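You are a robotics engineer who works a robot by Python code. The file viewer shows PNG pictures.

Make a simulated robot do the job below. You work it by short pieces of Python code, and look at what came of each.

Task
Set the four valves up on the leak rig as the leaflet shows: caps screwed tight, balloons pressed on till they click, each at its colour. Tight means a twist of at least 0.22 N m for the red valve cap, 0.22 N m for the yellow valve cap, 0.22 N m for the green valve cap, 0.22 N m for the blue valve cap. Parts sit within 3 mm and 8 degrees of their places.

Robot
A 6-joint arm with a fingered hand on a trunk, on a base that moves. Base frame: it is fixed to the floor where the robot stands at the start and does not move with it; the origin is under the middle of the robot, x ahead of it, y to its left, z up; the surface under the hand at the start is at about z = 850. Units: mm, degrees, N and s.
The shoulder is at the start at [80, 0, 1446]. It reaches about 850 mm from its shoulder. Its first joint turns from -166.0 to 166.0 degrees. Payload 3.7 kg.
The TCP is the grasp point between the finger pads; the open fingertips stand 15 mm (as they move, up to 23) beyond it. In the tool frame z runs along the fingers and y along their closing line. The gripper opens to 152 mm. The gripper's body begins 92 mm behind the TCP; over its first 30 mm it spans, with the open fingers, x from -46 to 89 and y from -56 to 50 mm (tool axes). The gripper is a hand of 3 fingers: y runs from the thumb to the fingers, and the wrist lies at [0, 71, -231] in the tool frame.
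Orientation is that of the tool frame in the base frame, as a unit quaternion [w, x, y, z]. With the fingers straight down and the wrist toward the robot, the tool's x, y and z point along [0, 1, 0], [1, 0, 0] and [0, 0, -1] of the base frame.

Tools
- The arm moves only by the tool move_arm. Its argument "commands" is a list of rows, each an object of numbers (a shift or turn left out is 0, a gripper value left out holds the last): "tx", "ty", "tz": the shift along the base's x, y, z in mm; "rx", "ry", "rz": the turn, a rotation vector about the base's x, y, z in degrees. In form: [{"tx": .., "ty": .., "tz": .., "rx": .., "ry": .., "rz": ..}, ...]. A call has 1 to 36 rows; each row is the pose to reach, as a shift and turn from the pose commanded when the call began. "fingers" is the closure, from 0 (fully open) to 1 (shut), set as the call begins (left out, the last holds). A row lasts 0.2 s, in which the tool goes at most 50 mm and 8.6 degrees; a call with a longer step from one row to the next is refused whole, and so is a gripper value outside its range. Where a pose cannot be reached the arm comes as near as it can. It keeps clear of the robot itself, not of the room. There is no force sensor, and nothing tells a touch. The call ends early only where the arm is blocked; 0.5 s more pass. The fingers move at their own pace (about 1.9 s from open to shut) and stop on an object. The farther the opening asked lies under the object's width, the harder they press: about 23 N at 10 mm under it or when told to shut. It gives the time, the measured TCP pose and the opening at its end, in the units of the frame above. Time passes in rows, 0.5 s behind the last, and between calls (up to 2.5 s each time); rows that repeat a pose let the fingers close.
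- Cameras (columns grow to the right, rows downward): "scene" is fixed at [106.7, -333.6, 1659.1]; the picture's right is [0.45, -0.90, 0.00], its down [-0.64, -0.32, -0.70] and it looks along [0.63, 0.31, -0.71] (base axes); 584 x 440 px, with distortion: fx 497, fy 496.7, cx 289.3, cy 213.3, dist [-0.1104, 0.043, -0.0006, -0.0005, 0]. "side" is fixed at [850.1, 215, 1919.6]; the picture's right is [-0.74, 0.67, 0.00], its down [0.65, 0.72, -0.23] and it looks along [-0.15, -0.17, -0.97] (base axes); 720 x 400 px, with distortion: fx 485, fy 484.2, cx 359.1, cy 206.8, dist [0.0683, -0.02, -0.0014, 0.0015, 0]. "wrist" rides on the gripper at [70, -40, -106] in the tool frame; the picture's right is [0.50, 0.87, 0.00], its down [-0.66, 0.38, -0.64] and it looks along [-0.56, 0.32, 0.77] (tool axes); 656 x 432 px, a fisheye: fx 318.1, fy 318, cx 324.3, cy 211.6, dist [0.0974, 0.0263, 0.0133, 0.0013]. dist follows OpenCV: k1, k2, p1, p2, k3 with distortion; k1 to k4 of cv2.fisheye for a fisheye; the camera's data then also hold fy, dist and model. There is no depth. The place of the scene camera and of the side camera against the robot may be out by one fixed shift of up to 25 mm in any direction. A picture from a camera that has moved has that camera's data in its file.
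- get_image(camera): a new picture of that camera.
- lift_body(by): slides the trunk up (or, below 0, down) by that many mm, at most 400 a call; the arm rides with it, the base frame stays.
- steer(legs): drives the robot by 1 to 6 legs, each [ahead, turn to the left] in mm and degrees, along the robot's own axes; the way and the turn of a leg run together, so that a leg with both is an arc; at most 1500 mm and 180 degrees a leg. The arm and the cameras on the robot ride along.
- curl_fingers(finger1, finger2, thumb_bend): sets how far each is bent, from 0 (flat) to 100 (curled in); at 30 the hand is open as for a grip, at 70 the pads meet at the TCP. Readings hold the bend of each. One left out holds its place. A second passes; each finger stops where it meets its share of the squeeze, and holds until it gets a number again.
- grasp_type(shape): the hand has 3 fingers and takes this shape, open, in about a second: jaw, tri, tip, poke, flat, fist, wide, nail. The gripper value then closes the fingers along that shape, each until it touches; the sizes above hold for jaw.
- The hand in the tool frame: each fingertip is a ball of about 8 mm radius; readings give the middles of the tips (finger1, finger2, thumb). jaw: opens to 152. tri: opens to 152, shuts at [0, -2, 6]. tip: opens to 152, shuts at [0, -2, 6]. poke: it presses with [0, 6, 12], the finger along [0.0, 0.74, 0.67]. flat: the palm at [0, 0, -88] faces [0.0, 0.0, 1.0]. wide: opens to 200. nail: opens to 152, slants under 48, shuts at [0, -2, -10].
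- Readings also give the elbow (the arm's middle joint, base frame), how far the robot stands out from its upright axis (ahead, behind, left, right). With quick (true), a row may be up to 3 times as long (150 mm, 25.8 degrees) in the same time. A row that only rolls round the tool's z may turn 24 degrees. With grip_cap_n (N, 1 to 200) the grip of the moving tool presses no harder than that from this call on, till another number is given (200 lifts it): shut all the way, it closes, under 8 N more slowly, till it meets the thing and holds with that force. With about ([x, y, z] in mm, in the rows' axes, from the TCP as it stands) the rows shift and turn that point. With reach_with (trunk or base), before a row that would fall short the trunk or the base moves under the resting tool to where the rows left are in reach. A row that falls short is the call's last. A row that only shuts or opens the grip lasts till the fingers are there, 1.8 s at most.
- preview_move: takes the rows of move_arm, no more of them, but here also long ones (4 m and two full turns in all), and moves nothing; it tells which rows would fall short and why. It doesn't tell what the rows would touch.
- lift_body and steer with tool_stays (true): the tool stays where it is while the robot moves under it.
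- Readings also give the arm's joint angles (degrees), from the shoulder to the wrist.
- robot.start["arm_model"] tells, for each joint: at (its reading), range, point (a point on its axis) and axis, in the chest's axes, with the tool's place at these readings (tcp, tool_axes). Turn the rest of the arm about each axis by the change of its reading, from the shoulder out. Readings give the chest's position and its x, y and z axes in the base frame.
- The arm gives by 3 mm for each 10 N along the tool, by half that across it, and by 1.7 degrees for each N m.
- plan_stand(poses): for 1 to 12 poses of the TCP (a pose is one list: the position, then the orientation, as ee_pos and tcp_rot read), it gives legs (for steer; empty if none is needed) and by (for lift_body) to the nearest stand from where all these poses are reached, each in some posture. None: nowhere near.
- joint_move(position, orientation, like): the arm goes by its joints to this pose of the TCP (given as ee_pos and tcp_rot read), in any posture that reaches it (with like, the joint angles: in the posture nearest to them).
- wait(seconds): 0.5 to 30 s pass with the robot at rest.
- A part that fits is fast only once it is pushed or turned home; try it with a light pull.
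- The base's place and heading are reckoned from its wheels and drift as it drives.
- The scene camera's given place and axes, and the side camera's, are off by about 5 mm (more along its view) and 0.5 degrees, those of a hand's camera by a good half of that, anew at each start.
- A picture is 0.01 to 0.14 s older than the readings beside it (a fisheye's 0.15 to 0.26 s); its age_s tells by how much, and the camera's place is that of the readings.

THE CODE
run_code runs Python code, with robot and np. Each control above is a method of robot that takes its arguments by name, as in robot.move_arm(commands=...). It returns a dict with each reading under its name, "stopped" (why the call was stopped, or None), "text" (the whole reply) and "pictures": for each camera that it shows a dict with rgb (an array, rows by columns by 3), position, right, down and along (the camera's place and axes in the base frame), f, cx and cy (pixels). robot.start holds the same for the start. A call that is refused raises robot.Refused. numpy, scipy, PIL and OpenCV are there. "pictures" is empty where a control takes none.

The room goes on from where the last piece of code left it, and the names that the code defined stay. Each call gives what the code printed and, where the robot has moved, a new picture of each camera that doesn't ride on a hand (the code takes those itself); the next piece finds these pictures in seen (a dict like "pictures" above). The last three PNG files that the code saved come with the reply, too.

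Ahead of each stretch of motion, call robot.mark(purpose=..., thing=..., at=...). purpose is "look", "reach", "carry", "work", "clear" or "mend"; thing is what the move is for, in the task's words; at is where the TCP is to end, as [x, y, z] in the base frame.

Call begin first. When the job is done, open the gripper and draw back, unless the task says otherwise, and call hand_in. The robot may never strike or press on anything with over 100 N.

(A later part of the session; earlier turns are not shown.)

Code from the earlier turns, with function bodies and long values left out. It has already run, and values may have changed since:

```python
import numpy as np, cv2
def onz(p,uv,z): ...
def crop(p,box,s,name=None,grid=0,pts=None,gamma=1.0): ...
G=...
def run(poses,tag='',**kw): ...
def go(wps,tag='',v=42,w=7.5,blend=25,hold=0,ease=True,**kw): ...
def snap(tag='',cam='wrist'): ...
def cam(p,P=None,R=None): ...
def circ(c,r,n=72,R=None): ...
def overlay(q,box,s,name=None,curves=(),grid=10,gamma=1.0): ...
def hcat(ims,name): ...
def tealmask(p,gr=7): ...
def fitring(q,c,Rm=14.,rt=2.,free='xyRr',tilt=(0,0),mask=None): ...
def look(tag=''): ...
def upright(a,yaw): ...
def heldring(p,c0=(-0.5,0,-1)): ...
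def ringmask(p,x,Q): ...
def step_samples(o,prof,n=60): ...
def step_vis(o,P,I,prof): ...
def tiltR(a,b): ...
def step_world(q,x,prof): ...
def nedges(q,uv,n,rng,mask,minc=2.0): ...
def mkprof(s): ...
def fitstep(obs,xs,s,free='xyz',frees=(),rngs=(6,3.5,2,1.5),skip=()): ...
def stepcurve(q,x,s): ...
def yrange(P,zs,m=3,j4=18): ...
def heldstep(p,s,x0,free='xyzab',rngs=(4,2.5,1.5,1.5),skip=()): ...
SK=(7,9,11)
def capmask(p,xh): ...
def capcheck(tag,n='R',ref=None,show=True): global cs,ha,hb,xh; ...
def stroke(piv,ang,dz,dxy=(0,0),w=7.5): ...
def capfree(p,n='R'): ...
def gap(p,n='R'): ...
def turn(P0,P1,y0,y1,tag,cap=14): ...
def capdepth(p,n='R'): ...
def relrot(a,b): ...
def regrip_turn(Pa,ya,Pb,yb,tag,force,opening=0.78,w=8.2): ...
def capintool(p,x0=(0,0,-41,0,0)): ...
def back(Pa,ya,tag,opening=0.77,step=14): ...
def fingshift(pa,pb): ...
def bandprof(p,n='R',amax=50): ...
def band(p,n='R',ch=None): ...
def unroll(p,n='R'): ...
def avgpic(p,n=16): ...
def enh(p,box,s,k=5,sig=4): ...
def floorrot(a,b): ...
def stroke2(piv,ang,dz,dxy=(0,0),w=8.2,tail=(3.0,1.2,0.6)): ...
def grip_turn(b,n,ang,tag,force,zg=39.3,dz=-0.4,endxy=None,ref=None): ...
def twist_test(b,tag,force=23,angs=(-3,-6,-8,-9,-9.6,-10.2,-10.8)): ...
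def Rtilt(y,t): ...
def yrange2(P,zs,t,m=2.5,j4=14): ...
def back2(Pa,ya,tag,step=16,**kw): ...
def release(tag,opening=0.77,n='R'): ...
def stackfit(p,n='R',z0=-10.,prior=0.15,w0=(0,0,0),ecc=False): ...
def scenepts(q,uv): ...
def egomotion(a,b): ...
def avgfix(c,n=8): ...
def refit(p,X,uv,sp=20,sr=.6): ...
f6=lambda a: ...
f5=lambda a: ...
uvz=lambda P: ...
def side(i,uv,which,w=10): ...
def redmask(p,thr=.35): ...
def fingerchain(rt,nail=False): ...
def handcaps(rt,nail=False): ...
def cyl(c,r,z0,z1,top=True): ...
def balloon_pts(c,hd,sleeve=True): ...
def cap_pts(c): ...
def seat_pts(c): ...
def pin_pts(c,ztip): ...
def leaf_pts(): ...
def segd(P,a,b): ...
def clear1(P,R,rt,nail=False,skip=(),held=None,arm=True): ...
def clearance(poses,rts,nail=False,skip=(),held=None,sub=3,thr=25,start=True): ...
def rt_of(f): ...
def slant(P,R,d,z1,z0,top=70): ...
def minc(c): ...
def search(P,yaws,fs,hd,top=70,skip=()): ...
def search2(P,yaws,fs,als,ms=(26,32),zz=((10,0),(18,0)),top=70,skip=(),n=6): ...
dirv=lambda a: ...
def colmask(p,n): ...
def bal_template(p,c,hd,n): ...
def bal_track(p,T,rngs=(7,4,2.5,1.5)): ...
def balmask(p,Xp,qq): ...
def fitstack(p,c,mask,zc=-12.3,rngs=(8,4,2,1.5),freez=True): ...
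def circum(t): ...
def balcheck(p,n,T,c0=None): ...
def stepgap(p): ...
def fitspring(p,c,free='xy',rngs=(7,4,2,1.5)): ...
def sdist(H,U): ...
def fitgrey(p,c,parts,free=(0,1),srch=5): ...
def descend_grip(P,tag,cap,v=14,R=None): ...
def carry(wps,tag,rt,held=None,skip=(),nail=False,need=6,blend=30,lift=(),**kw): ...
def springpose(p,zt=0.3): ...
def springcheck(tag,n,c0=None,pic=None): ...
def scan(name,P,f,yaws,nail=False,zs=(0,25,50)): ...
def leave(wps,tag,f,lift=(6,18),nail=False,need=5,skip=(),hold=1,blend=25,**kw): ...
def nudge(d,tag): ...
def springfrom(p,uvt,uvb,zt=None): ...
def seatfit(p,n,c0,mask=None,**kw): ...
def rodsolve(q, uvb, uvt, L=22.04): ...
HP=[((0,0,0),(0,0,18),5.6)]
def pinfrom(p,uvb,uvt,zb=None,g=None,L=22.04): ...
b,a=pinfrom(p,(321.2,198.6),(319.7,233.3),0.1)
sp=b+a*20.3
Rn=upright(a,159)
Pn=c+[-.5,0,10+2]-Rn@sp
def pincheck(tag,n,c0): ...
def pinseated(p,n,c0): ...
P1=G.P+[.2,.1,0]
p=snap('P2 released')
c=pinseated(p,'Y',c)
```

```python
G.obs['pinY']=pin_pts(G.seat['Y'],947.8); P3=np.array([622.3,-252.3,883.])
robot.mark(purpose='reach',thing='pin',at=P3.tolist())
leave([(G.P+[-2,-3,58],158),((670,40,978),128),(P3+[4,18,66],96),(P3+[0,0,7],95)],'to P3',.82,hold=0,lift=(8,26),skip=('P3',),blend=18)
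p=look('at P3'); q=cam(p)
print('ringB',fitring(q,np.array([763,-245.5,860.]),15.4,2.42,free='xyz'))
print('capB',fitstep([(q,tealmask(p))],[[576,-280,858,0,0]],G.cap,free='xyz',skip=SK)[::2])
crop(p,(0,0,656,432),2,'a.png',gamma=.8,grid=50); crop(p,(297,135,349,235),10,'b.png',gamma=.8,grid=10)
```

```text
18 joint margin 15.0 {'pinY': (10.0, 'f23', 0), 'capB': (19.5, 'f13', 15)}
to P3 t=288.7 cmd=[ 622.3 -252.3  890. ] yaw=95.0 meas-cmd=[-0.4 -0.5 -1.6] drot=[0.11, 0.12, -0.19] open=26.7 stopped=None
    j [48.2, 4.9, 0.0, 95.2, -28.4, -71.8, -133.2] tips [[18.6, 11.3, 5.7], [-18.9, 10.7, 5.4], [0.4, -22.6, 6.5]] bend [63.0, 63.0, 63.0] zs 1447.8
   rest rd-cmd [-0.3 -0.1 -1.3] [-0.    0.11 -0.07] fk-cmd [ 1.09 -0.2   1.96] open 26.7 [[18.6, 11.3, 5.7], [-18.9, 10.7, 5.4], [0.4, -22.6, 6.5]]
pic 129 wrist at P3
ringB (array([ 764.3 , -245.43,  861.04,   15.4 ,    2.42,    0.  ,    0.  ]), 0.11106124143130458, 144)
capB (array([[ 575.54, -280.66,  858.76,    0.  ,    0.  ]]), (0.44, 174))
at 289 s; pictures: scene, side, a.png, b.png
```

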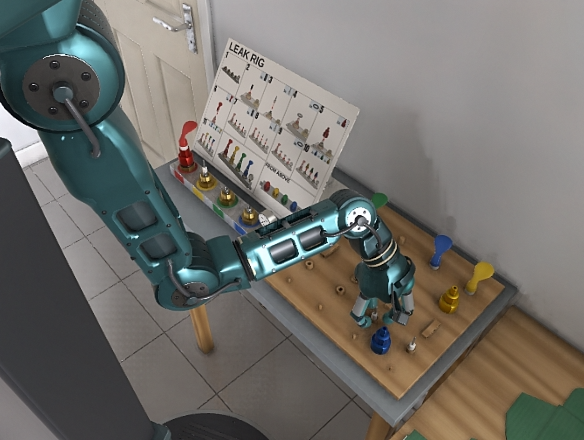

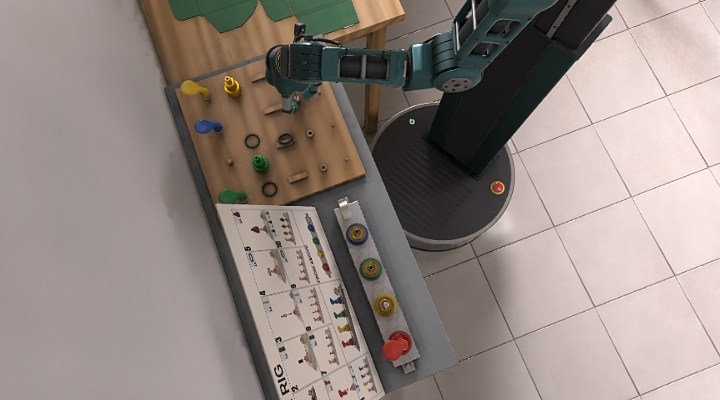

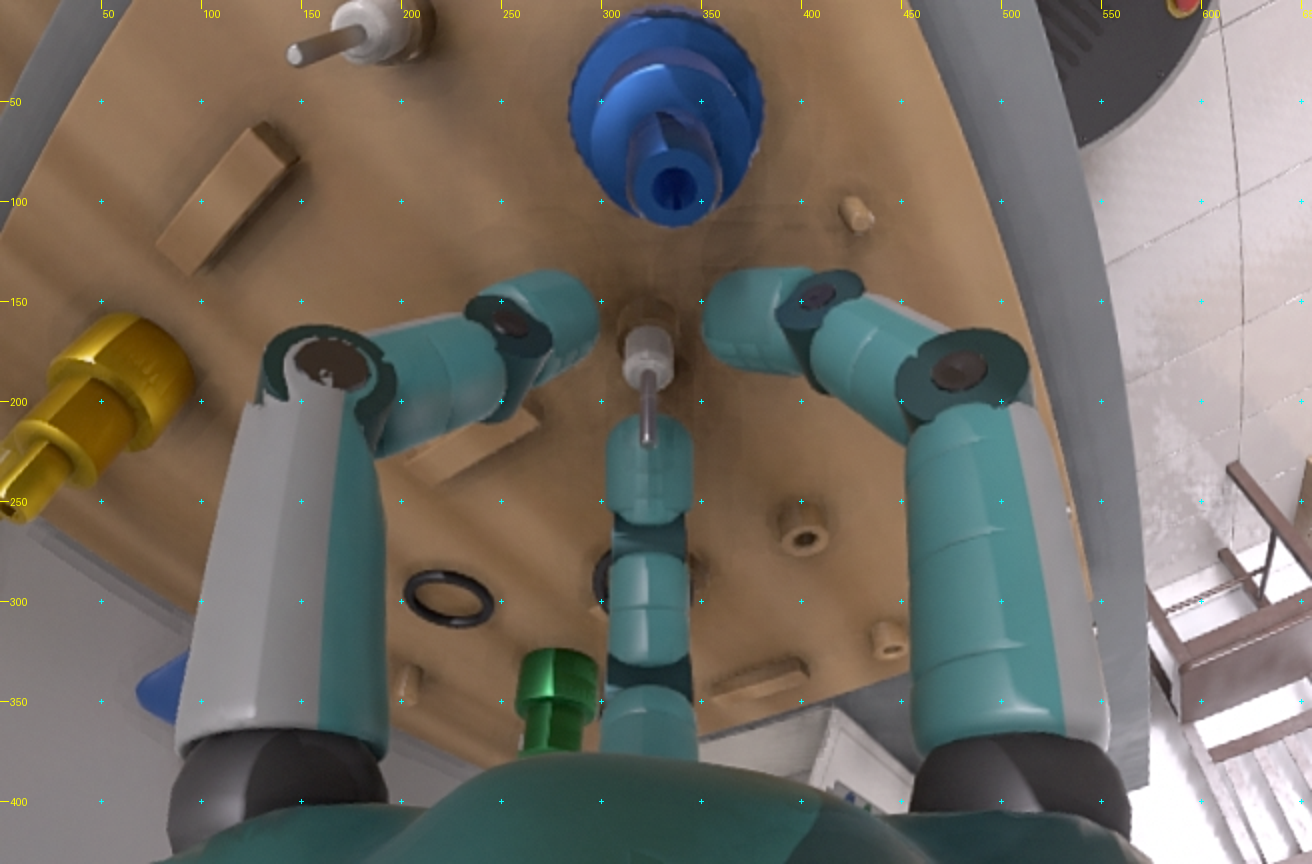

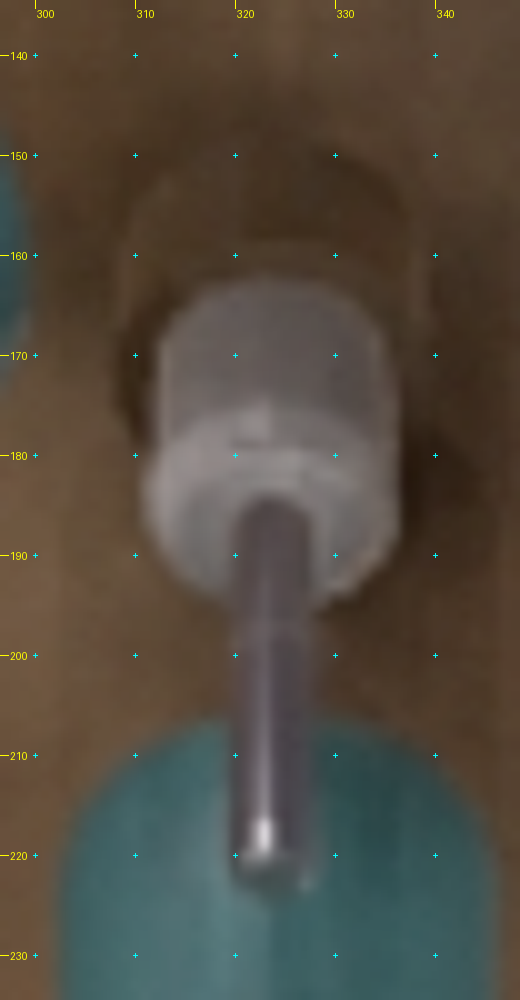

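```python
c=onz(cam(p),(323.6,187.3),882.1); print(c)
print('capY',fitstep([(q,tealmask(p))],[[715,-368,858.6,0,0]],G.cap,free='xy',skip=SK,rngs=(8,4,2,1.5))[::2],'P4',onz(q,(147.5,26.5),904.1))
p=descend_grip([c[0]-.3,c[1],882.7],'P3',6,v=6)
print('ringB',fitring(cam(p),np.array([764,-245,861.]),15.4,2.42,free='xyz'),circum(p['rd']['fingertips']))
print('capB',fitstep([(cam(p),tealmask(p))],[[575.5,-280.6,858.7,0,0]],G.cap,free='xyz',skip=SK)[::2])
crop(p,(297,165,349,250),12,'b.png',gamma=.8,grid=10)
```

```text
[ 622.67 -251.58  882.1 ]
capY (array([[ 716.6 , -370.06,  858.6 ,    0.  ,    0.  ]]), (0.29, 196)) P4 [ 591.65 -333.54  904.1 ]
P3 down t=289.9 cmd=[ 622.4 -251.6  882.7] yaw=95.0 meas-cmd=[ 0.1 -2.5  1.8] drot=[0.1, 0.23, -0.07] open=26.7 stopped=None
    j [48.1, 4.8, 0.0, 93.9, -28.7, -70.6, -132.5] tips [[18.6, 11.3, 5.7], [-18.9, 10.7, 5.4], [0.4, -22.6, 6.5]] bend [63.0, 63.0, 63.0] zs 1447.8
P3 grip t=291.2 cmd=[ 622.4 -251.6  882.7] yaw=95.0 meas-cmd=[ 0.3 -0.8  0.4] drot=[0.11, 0.12, -0.07] open=5.6 stopped=None
    j [48.1, 4.9, 0.0, 93.9, -28.7, -70.5, -132.4] tips [[9.9, 6.0, 5.6], [-10.9, 5.7, 6.5], [-0.1, -10.3, 6.0]] bend [68.0, 67.0, 69.0] zs 1447.8
pic 130 wrist P3 grip
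ringB (array([ 763.34, -244.68,  859.62,   15.4 ,    2.42,    0.  ,    0.  ]), 0.1559036610120472, 103) [-0.43  1.12]
capB (array([[ 575.19, -279.67,  856.98,    0.  ,    0.  ]]), (0.37, 172))
at 291 s; pictures: scene, side, b.png
```

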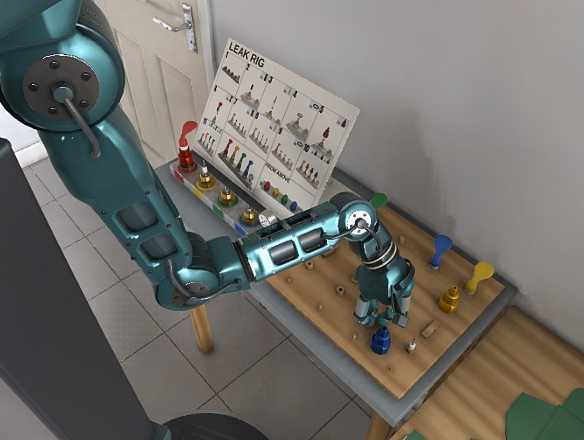

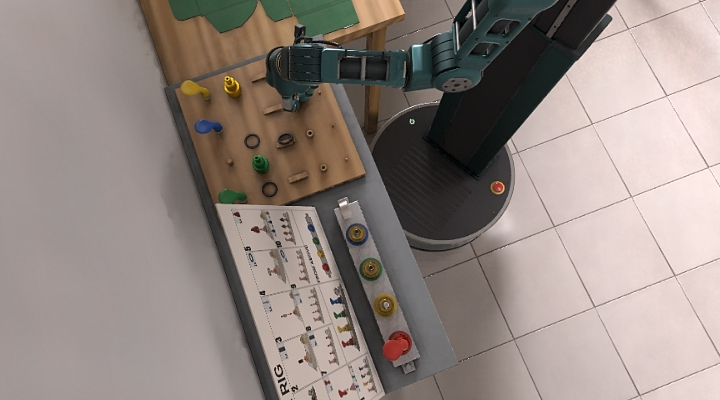

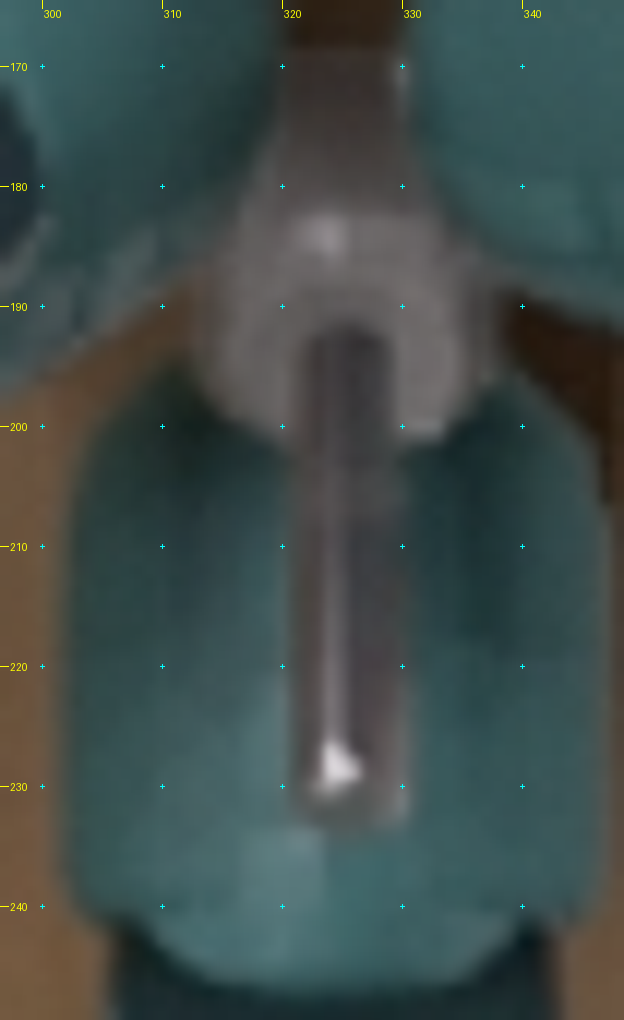

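```python
pinfrom(p,(325.4,194.7),(325.8,231.0)); pinfrom(p,(325.4,194.7),(325.8,231.0),2.1)
G.obs.pop('P3'); G.obs['capY']=cap_pts(np.array([716,-369.8,857.5]))
Ph=G.seat['G']+[1,0,56]
robot.mark(purpose='carry',thing='pin',at=(G.seat['G']+[0,0,24]).tolist())
carry([(G.P+[0,3,64],97),((665,30,975),122),(Ph+[-10,-12,14],135),(Ph,135)],'P3 to G',12,HP,lift=(4,12),blend=22)
p=look('P3 over G'); c=seatfit(p,'G',G.seat['G'],use=(0,1,2),extra=[(5.6,0,10)]); print(circum(p['rd']['fingertips']))
hcat([overlay(cam(p),(295,95,355,170),11,None,[circ(c,11.64,60),circ(c+[0,0,10],5.4,30)],gamma=.7),crop(p,(297,175,349,250),11,gamma=.8,grid=10)],'a.png')
```

```text
base [-0.28  1.49  2.85] spigot er/el/z [ 0.56  1.1  23.15] tips er/el [0.94 0.75] res 0.0 lean er/el [-1.2 -0.1]
  base [0.21 1.2  2.1 ] spigot er/el/z [ 0.13  1.1  22.4 ] tips er/el [0.94 0.75] res -0.56 lean er/el [-0.8 -0.1]
15 joint margin 13.0 {'capB': (20.1, 'f12', 0)}
P3 to G t=294.9 cmd=[759.5 150.  959.5] yaw=135.0 meas-cmd=[ 0.2 -0.1  0.5] drot=[-0.04, 0.11, 0.03] open=5.7 stopped=None
    j [-18.7, 15.7, 0.0, 95.8, -37.7, -95.1, -117.8] tips [[9.9, 6.0, 5.6], [-10.9, 5.7, 6.5], [-0.1, -10.3, 6.0]] bend [68.0, 68.0, 69.0] zs 1447.8
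   rest rd-cmd [-0.3 -0.4  0.3] [0.   0.   0.03] fk-cmd [ 0.69 -0.49  1.14] open 5.9 [[9.8, 6.1, 5.3], [-10.9, 5.7, 6.5], [-0.1, -10.3, 6.0]]
pic 131 wrist P3 over G
 seat [759.28 150.74 903.62] (0.18, 131)
[-0.46  1.1 ]
at 295 s; pictures: scene, side, a.png
```

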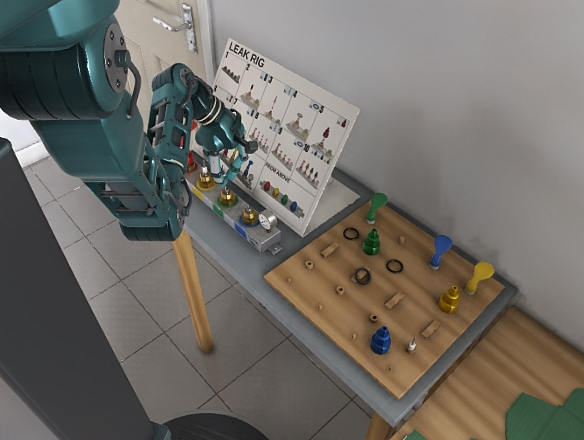

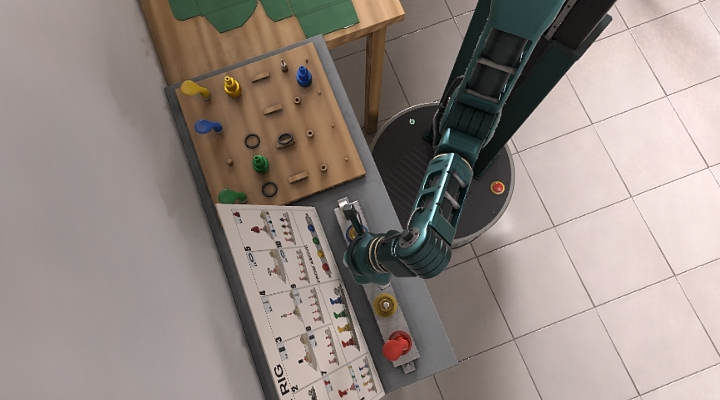

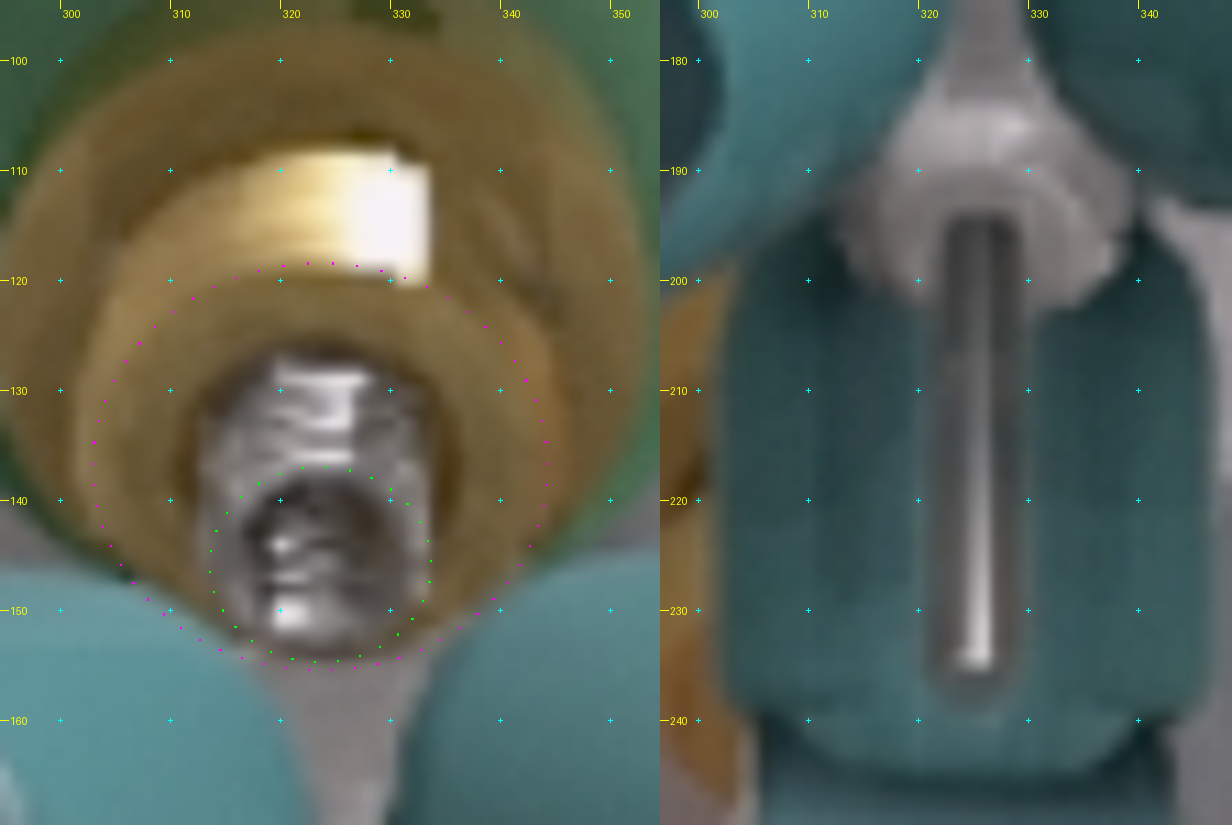

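```python
pinfrom(p,(325.7,196.7),(325.0,235.7)); b,a=pinfrom(p,(325.7,196.7),(325.0,235.7),1.9); sp=b+a*20.3
Rn=upright(a,135); Pn=c+[-.8,0,10+2]-Rn@sp
go([(Pn,Rn)],'P3 above',v=10,w=2); p,c=pincheck('P3 above','G',c)
```

```text
base [-0.43  1.72  1.76] spigot er/el/z [-0.33  1.62 22.  ] tips er/el [0.95 0.73] res -0.0 lean er/el [-4.4  1. ]
  base [-0.53  1.78  1.9 ] spigot er/el/z [-0.25  1.62 22.13] tips er/el [0.95 0.73] res 0.11 lean er/el [-4.5  1. ]
P3 above t=296.6 cmd=[759.3 149.  937.7] yaw=135.0 meas-cmd=[ 0.9 -0.2  1.3] drot=[-0.07, 0.18, -0.03] open=5.1 stopped=None
    j [-16.7, 12.4, 0.0, 95.8, -34.3, -89.2, -114.5] tips [[9.9, 6.0, 6.4], [-10.1, 6.0, 7.0], [-0.1, -10.3, 6.0]] bend [68.0, 68.0, 69.0] zs 1447.8
   rest rd-cmd [ 0.71 -0.08  1.37] [-0.07  0.18 -0.03] fk-cmd [ 1.35 -0.54  1.59] open 4.0 [[9.9, 6.0, 6.4], [-10.1, 6.0, 7.0], [-0.2, -10.3, 6.7]]
pic 132 wrist P3 above
 seat [759.13 151.77 903.76] (0.16, 103)
 spigot - spring top [-0.65 -1.03  1.86] tips [-0.1   0.92]
at 297 s; pictures: scene, side, a.png
```

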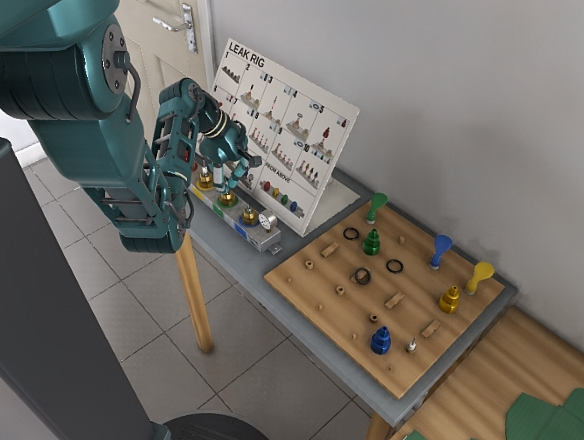

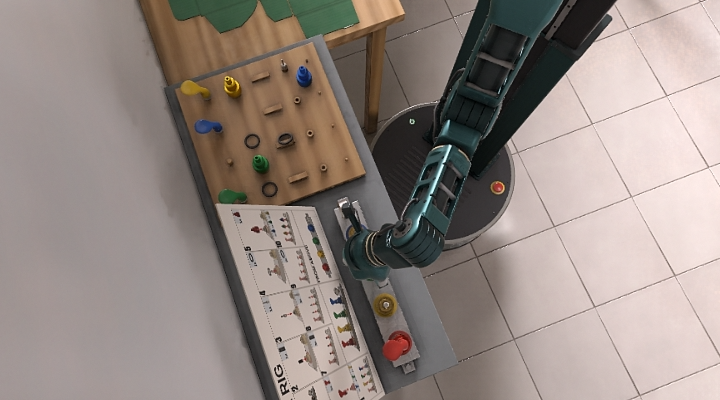

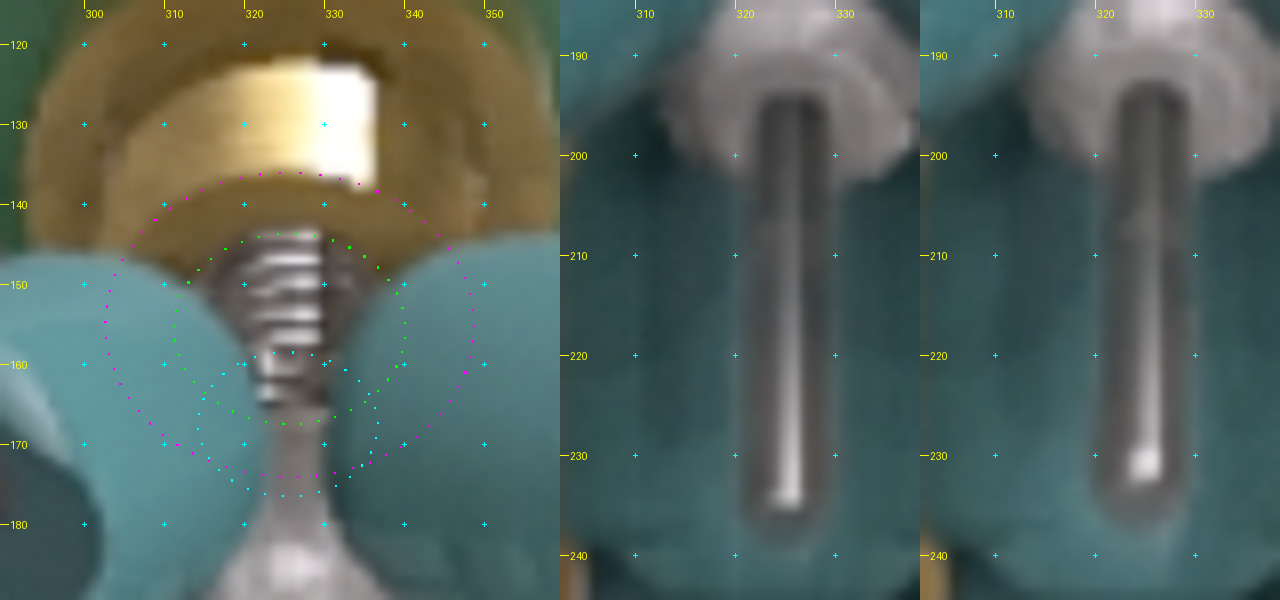

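```python
pinfrom(p,(325.7,195.8),(324.3,233.7)); b,a=pinfrom(p,(325.7,195.8),(324.3,233.7),2.0); sp=b+a*20.3
d=c+[0,0,10]-(G.P+G.R@sp); print(d)
P1=G.P+[d[0]-.2,d[1],0]; run([(P1+[0,0,-z],G.R) for z in (.4,2.4,5.1)],'P3 dip'); p,c=pincheck('P3 dip','G',c)
```

```text
base [0.   1.47 1.73] spigot er/el/z [-0.27  1.86 22.  ] tips er/el [0.55 0.74] res 0.0 lean er/el [-2.8  1.7]
  base [-0.17  1.57  2.  ] spigot er/el/z [-0.12  1.86 22.26] tips er/el [0.55 0.74] res 0.21 lean er/el [-3.   1.7]
[ 0.85  0.84 -1.74]
P3 dip t=298.2 cmd=[759.9 149.8 932.6] yaw=135.0 meas-cmd=[ 0.5 -2.7  0.3] drot=[-0.07, 0.18, -0.03] open=4.0 stopped=None
    j [-16.9, 12.4, 0.0, 94.7, -34.3, -88.4, -113.8] tips [[9.9, 6.0, 6.4], [-10.1, 6.0, 7.0], [-0.2, -10.3, 6.7]] bend [68.0, 68.0, 69.0] zs 1447.8
   rest rd-cmd [ 0.36 -2.81  0.27] [-0.07  0.18 -0.03] fk-cmd [ 0.68 -0.46  1.1 ] open 3.9 [[9.9, 6.0, 6.4], [-10.1, 6.0, 7.0], [-0.2, -10.3, 6.7]]
pic 133 wrist P3 dip
 seat [759.23 151.51 904.26] (0.15, 98)
 spigot - spring top [-0.3   0.26 -3.86] tips [-0.1   0.92]
at 299 s; pictures: scene, side, a.png
```

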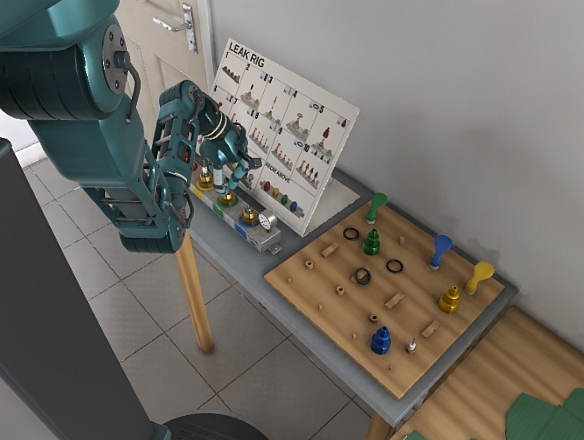

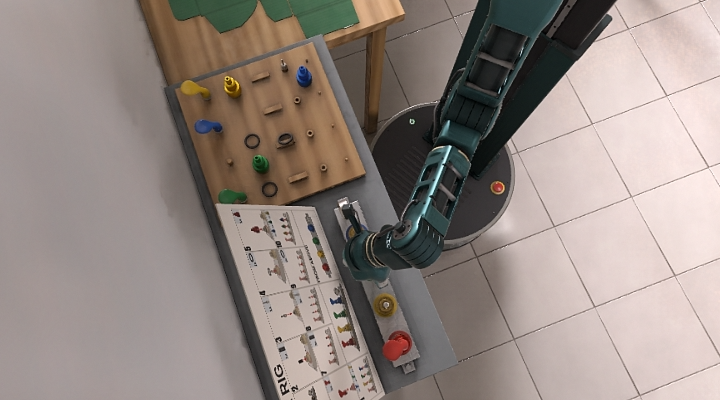

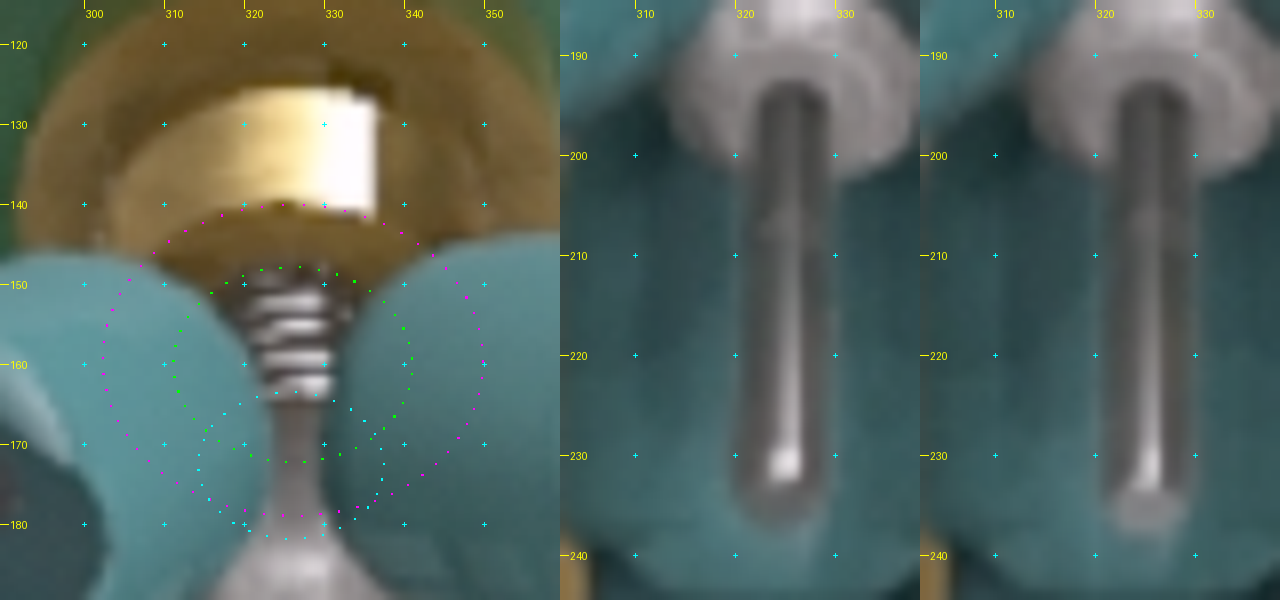

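```python
P1=G.P+[.2,0,0]; run([(P1+[0,0,-z],G.R) for z in (2.7,4.4)],'P3 in'); run([(G.P.copy(),G.R)],'P3 release',fingers=.81); p=snap('P3 released'); c=pinseated(p,'G',c)
```

```text
P3 in t=299.7 cmd=[760.1 149.8 928.2] yaw=135.0 meas-cmd=[ 1.8 -1.9  0.4] drot=[-0.07, 0.18, -0.03] open=4.2 stopped=None
    j [-16.7, 12.5, 0.0, 93.8, -34.3, -87.6, -113.4] tips [[9.9, 6.0, 6.4], [-10.1, 6.0, 7.0], [-0.4, -9.1, 6.3]] bend [68.0, 68.0, 69.0] zs 1447.8
P3 release t=301.0 cmd=[760.1 149.8 928.2] yaw=135.0 meas-cmd=[ 1.9 -1.8  0.2] drot=[-0.07, 0.18, -0.03] open=29.7 stopped=None
    j [-16.7, 12.5, 0.0, 93.8, -34.3, -87.5, -113.4] tips [[20.2, 11.6, 6.5], [-20.1, 11.9, 5.9], [0.0, -23.1, 5.5]] bend [63.0, 62.0, 62.0] zs 1447.8
pic 134 wrist P3 released
 seat [757.99 151.77 904.34] (0.14, 76)
at 301 s; pictures: scene, side, a.png
```

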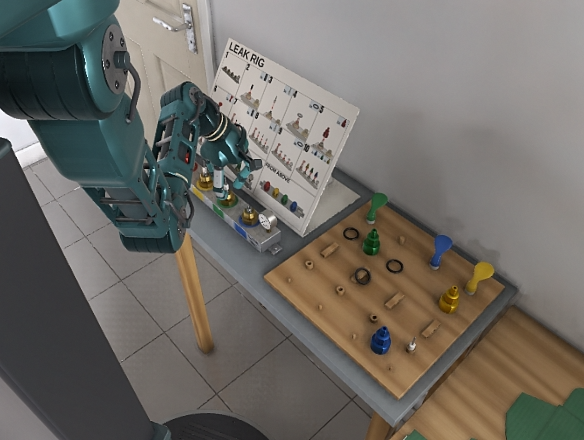

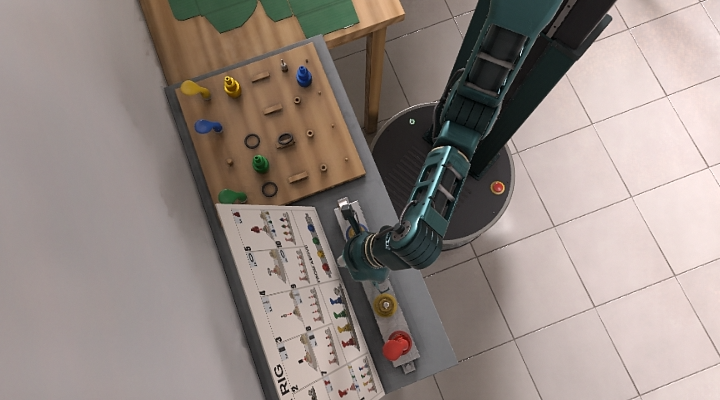

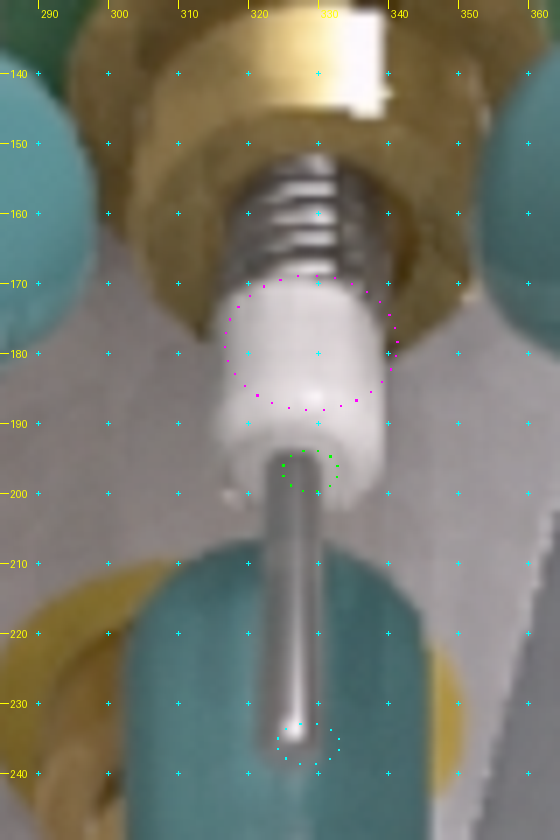

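```python
G.obs['pinG']=pin_pts(G.seat['G'],947.8); P4=np.array([591.5,-333.8,883.])
robot.mark(purpose='reach',thing='pin',at=P4.tolist())
leave([(G.P+[-3,-3,57],134),((655,-20,978),118),(P4+[6,20,72],99),(P4+[0,0,7],98)],'to P4',.82,hold=0,lift=(8,26),skip=('P4',),blend=18)
p=look('at P4'); q=cam(p)
print('ringB',fitring(q,np.array([763,-245.5,860.]),15.4,2.42,free='xyz'))
print('capB',fitstep([(q,tealmask(p))],[[576,-280,858,0,0]],G.cap,free='xyz',skip=SK)[::2])
print('capY',fitstep([(q,tealmask(p))],[[716,-370,858,0,0]],G.cap,free='xyz',skip=SK)[::2])
crop(p,(0,0,656,432),2,'a.png',gamma=.8,grid=50); crop(p,(297,135,349,235),10,'b.png',gamma=.8,grid=10)
```

```text
18 joint margin 13.0 {'pinG': (9.0, 'f13', 0), 'capB': (14.5, 'f13', 13)}
to P4 t=305.0 cmd=[ 591.5 -333.8  890. ] yaw=98.0 meas-cmd=[ 0.3 -2.8  1.1] drot=[-0.01, 0.11, 0.15] open=27.5 stopped=None
    j [61.7, 11.5, 0.0, 86.8, -19.7, -63.2, -148.9] tips [[19.1, 10.6, 6.5], [-19.0, 11.1, 5.6], [-0.5, -22.5, 5.9]] bend [63.0, 63.0, 63.0] zs 1447.8
   rest rd-cmd [ 0.6 -2.5  1.5] [-0.12  0.11  0.15] fk-cmd [ 1.98 -1.8   2.7 ] open 27.5 [[19.1, 10.6, 6.5], [-19.0, 11.1, 5.6], [-0.5, -22.5, 5.9]]
pic 135 wrist at P4
ringB (array([ 763.33, -243.96,  860.27,   15.4 ,    2.42,    0.  ,    0.  ]), 0.09946329797146938, 120)
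capB (array([[ 575.05, -277.37,  857.56,    0.  ,    0.  ]]), (0.3, 97))
capY (array([[ 737.79, -368.58,  842.22,    0.  ,    0.  ]]), (0.48, 25))
at 306 s; pictures: scene, side, a.png, b.png
```

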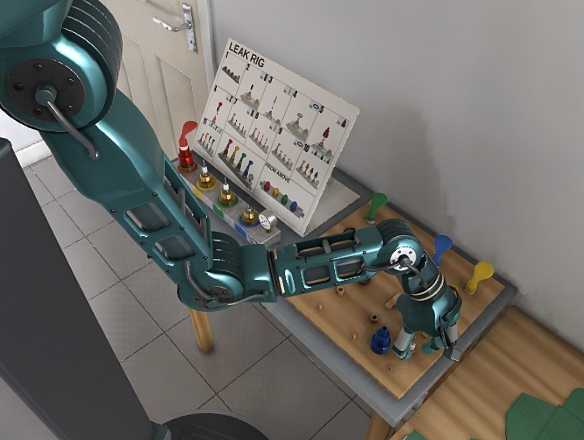

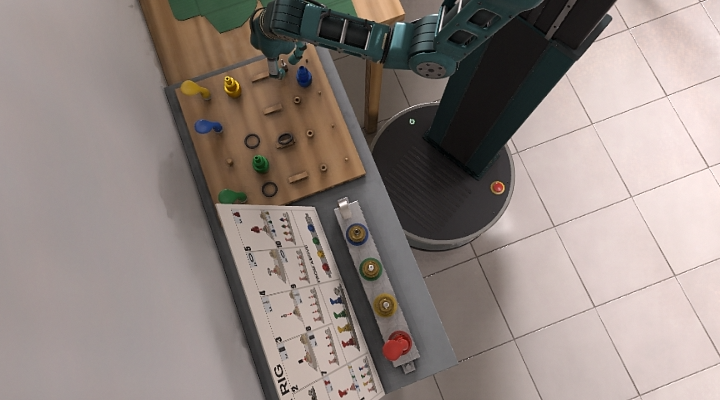

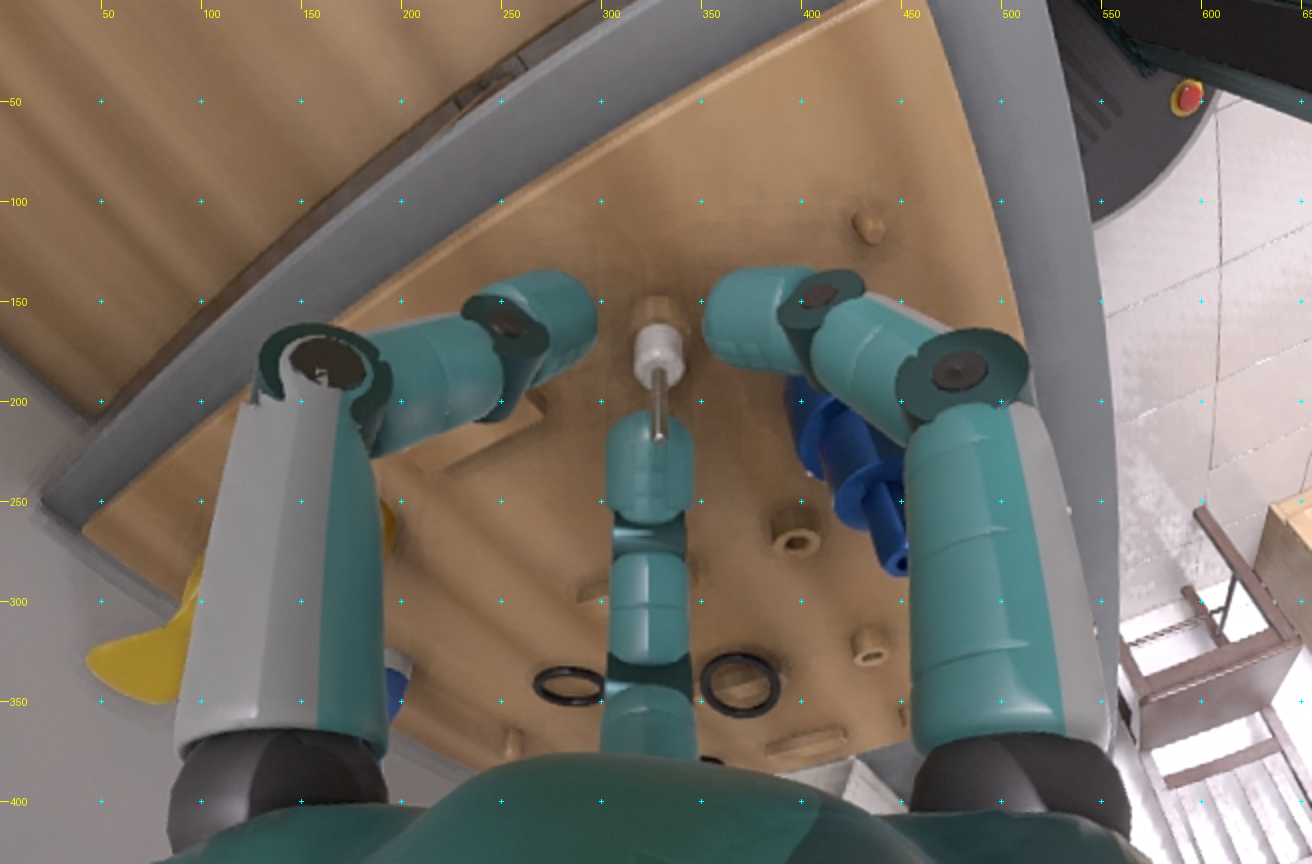

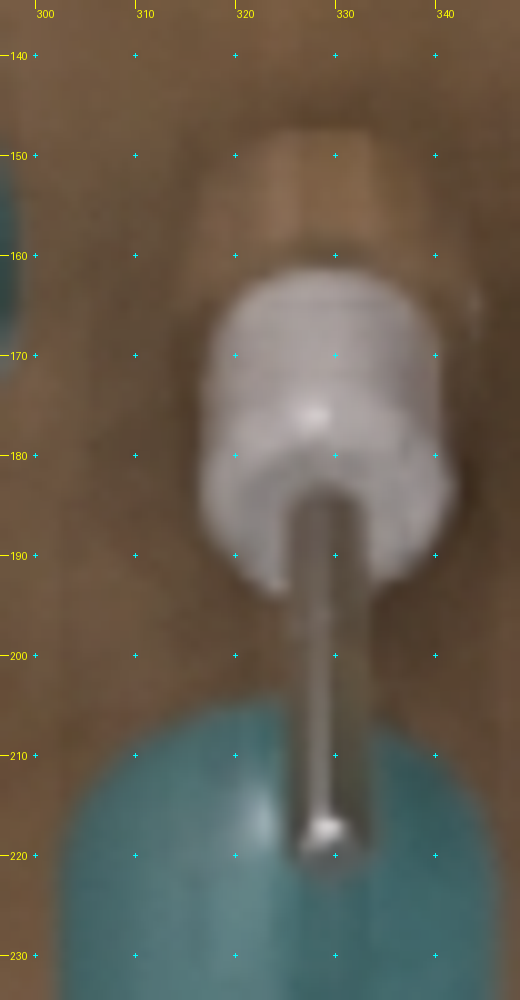

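```python
c=onz(cam(p),(329.0,186.2),881.2); print(c)
p=descend_grip([c[0]-.2,c[1],881.2],'P4',6,v=6)
print('ringB',fitring(cam(p),np.array([763,-244,860.]),15.4,2.42,free='xyz'),circum(p['rd']['fingertips']))
print('capB',fitstep([(cam(p),tealmask(p))],[[575,-277.4,857.5,0,0]],G.cap,free='xyz',skip=SK)[::2])
crop(p,(297,165,349,250),12,'b.png',gamma=.8,grid=10)
```

```text
[ 590.39 -331.15  881.2 ]
P4 down t=306.4 cmd=[ 590.2 -331.1  881.2] yaw=98.0 meas-cmd=[ 2.4 -0.7  1.5] drot=[-0.12, 0.11, 0.15] open=27.5 stopped=None
    j [61.3, 10.8, 0.0, 85.7, -20.3, -61.6, -147.9] tips [[19.1, 10.6, 6.5], [-19.0, 11.1, 5.6], [-0.5, -22.5, 5.9]] bend [63.0, 63.0, 63.0] zs 1447.8
P4 grip t=307.9 cmd=[ 590.2 -331.1  881.2] yaw=98.0 meas-cmd=[ 3.1 -2.   2.8] drot=[-0.12, 0.11, 0.15] open=9.3 stopped=None
    j [61.3, 10.8, 0.0, 85.9, -20.3, -61.7, -147.9] tips [[8.5, 5.4, 4.8], [-10.2, 6.2, 5.8], [0.1, -12.0, 5.8]] bend [69.0, 69.0, 67.0] zs 1447.8
pic 136 wrist P4 grip
ringB (array([ 762.98, -244.54,  859.87,   15.4 ,    2.42,    0.  ,    0.  ]), 0.13682697289113727, 134) [-1.13 -0.68]
capB (array([[ 573.06, -279.54,  858.44,    0.  ,    0.  ]]), (0.3, 50))
at 308 s; pictures: scene, side, b.png
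```

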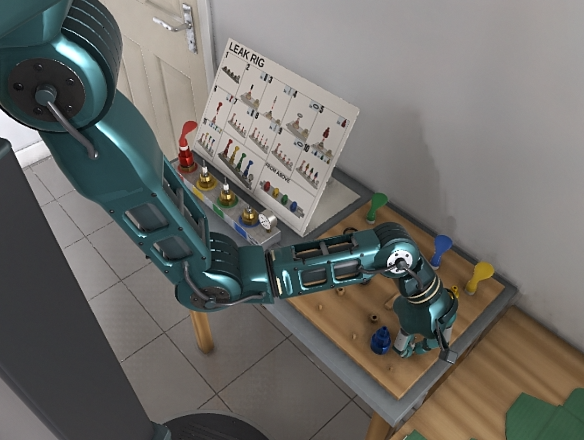

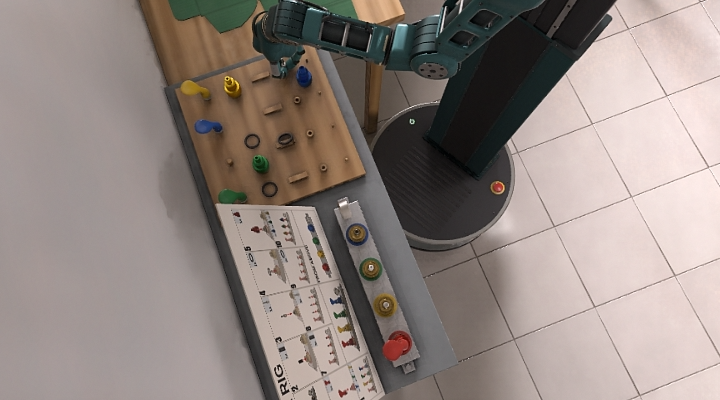

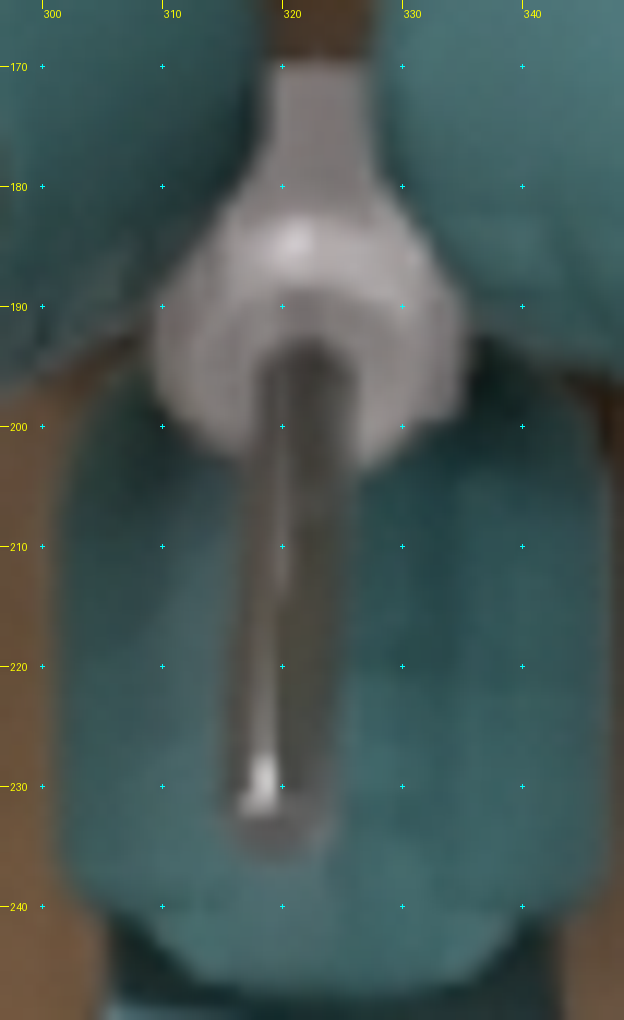

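```python
pinfrom(p,(322.2,196.0),(319.3,233.0)); pinfrom(p,(322.2,196.0),(319.3,233.0),.5)
G.obs.pop('P4'); G.seat['B']=np.array([730.5,76.3,903.3]); G.obs['seatB']=seat_pts(G.seat['B']); G.obs['sprB']=cyl(G.seat['B'],5.4,903,913)
Ph=G.seat['B']+[1,0,56]
robot.mark(purpose='carry',thing='pin',at=(G.seat['B']+[0,0,24]).tolist())
carry([(G.P+[3,3,70],99),((655,-60,975),118),(Ph+[-12,-8,14],130),(Ph,130)],'P4 to B',12,HP,lift=(4,12),blend=22)
p=look('P4 over B'); c=seatfit(p,'B',G.seat['B'],use=(0,1,2),extra=[(5.6,0,10)]); print(circum(p['rd']['fingertips']))
hcat([overlay(cam(p),(295,95,355,170),11,None,[circ(c,11.64,60),circ(c+[0,0,10],5.4,30)],gamma=.7),crop(p,(297,175,349,250),11,gamma=.8,grid=10)],'a.png')
```

```text
base [-0.75  0.18  1.6 ] spigot er/el/z [ 0.2   0.72 21.87] tips er/el [ 0.63 -1.15] res 0.0 lean er/el [-1.5  2.6]
  base [-0.02 -0.23  0.5 ] spigot er/el/z [-0.43  0.71 20.78] tips er/el [ 0.63 -1.15] res -0.82 lean er/el [-0.9  2.6]
16 joint margin 17.0 {'capB': (15.3, 'f12', 0), 'gauge': (20.3, 'held', 13)}
P4 to B t=311.6 cmd=[731.5  76.3 959.3] yaw=130.0 meas-cmd=[ 3.5 -2.9  2.2] drot=[-0.04, 0.11, -0.12] open=7.2 stopped=None
    j [-9.4, 8.4, 0.0, 106.4, -36.6, -95.4, -122.9] tips [[8.7, 5.4, 5.8], [-9.3, 5.8, 6.2], [0.1, -12.0, 5.8]] bend [69.0, 68.0, 68.0] zs 1447.8
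   rest rd-cmd [ 3.5 -2.8  2.4] [-0.04  0.11 -0.12] fk-cmd [ 3.97 -1.67  3.31] open 7.6 [[8.7, 5.4, 5.8], [-9.3, 5.8, 6.2], [0.1, -12.0, 5.8]]
pic 137 wrist P4 over B
 seat [727.69  77.79 901.47] (0.16, 131)
[-0.44 -0.91]
at 312 s; pictures: scene, side, a.png
```

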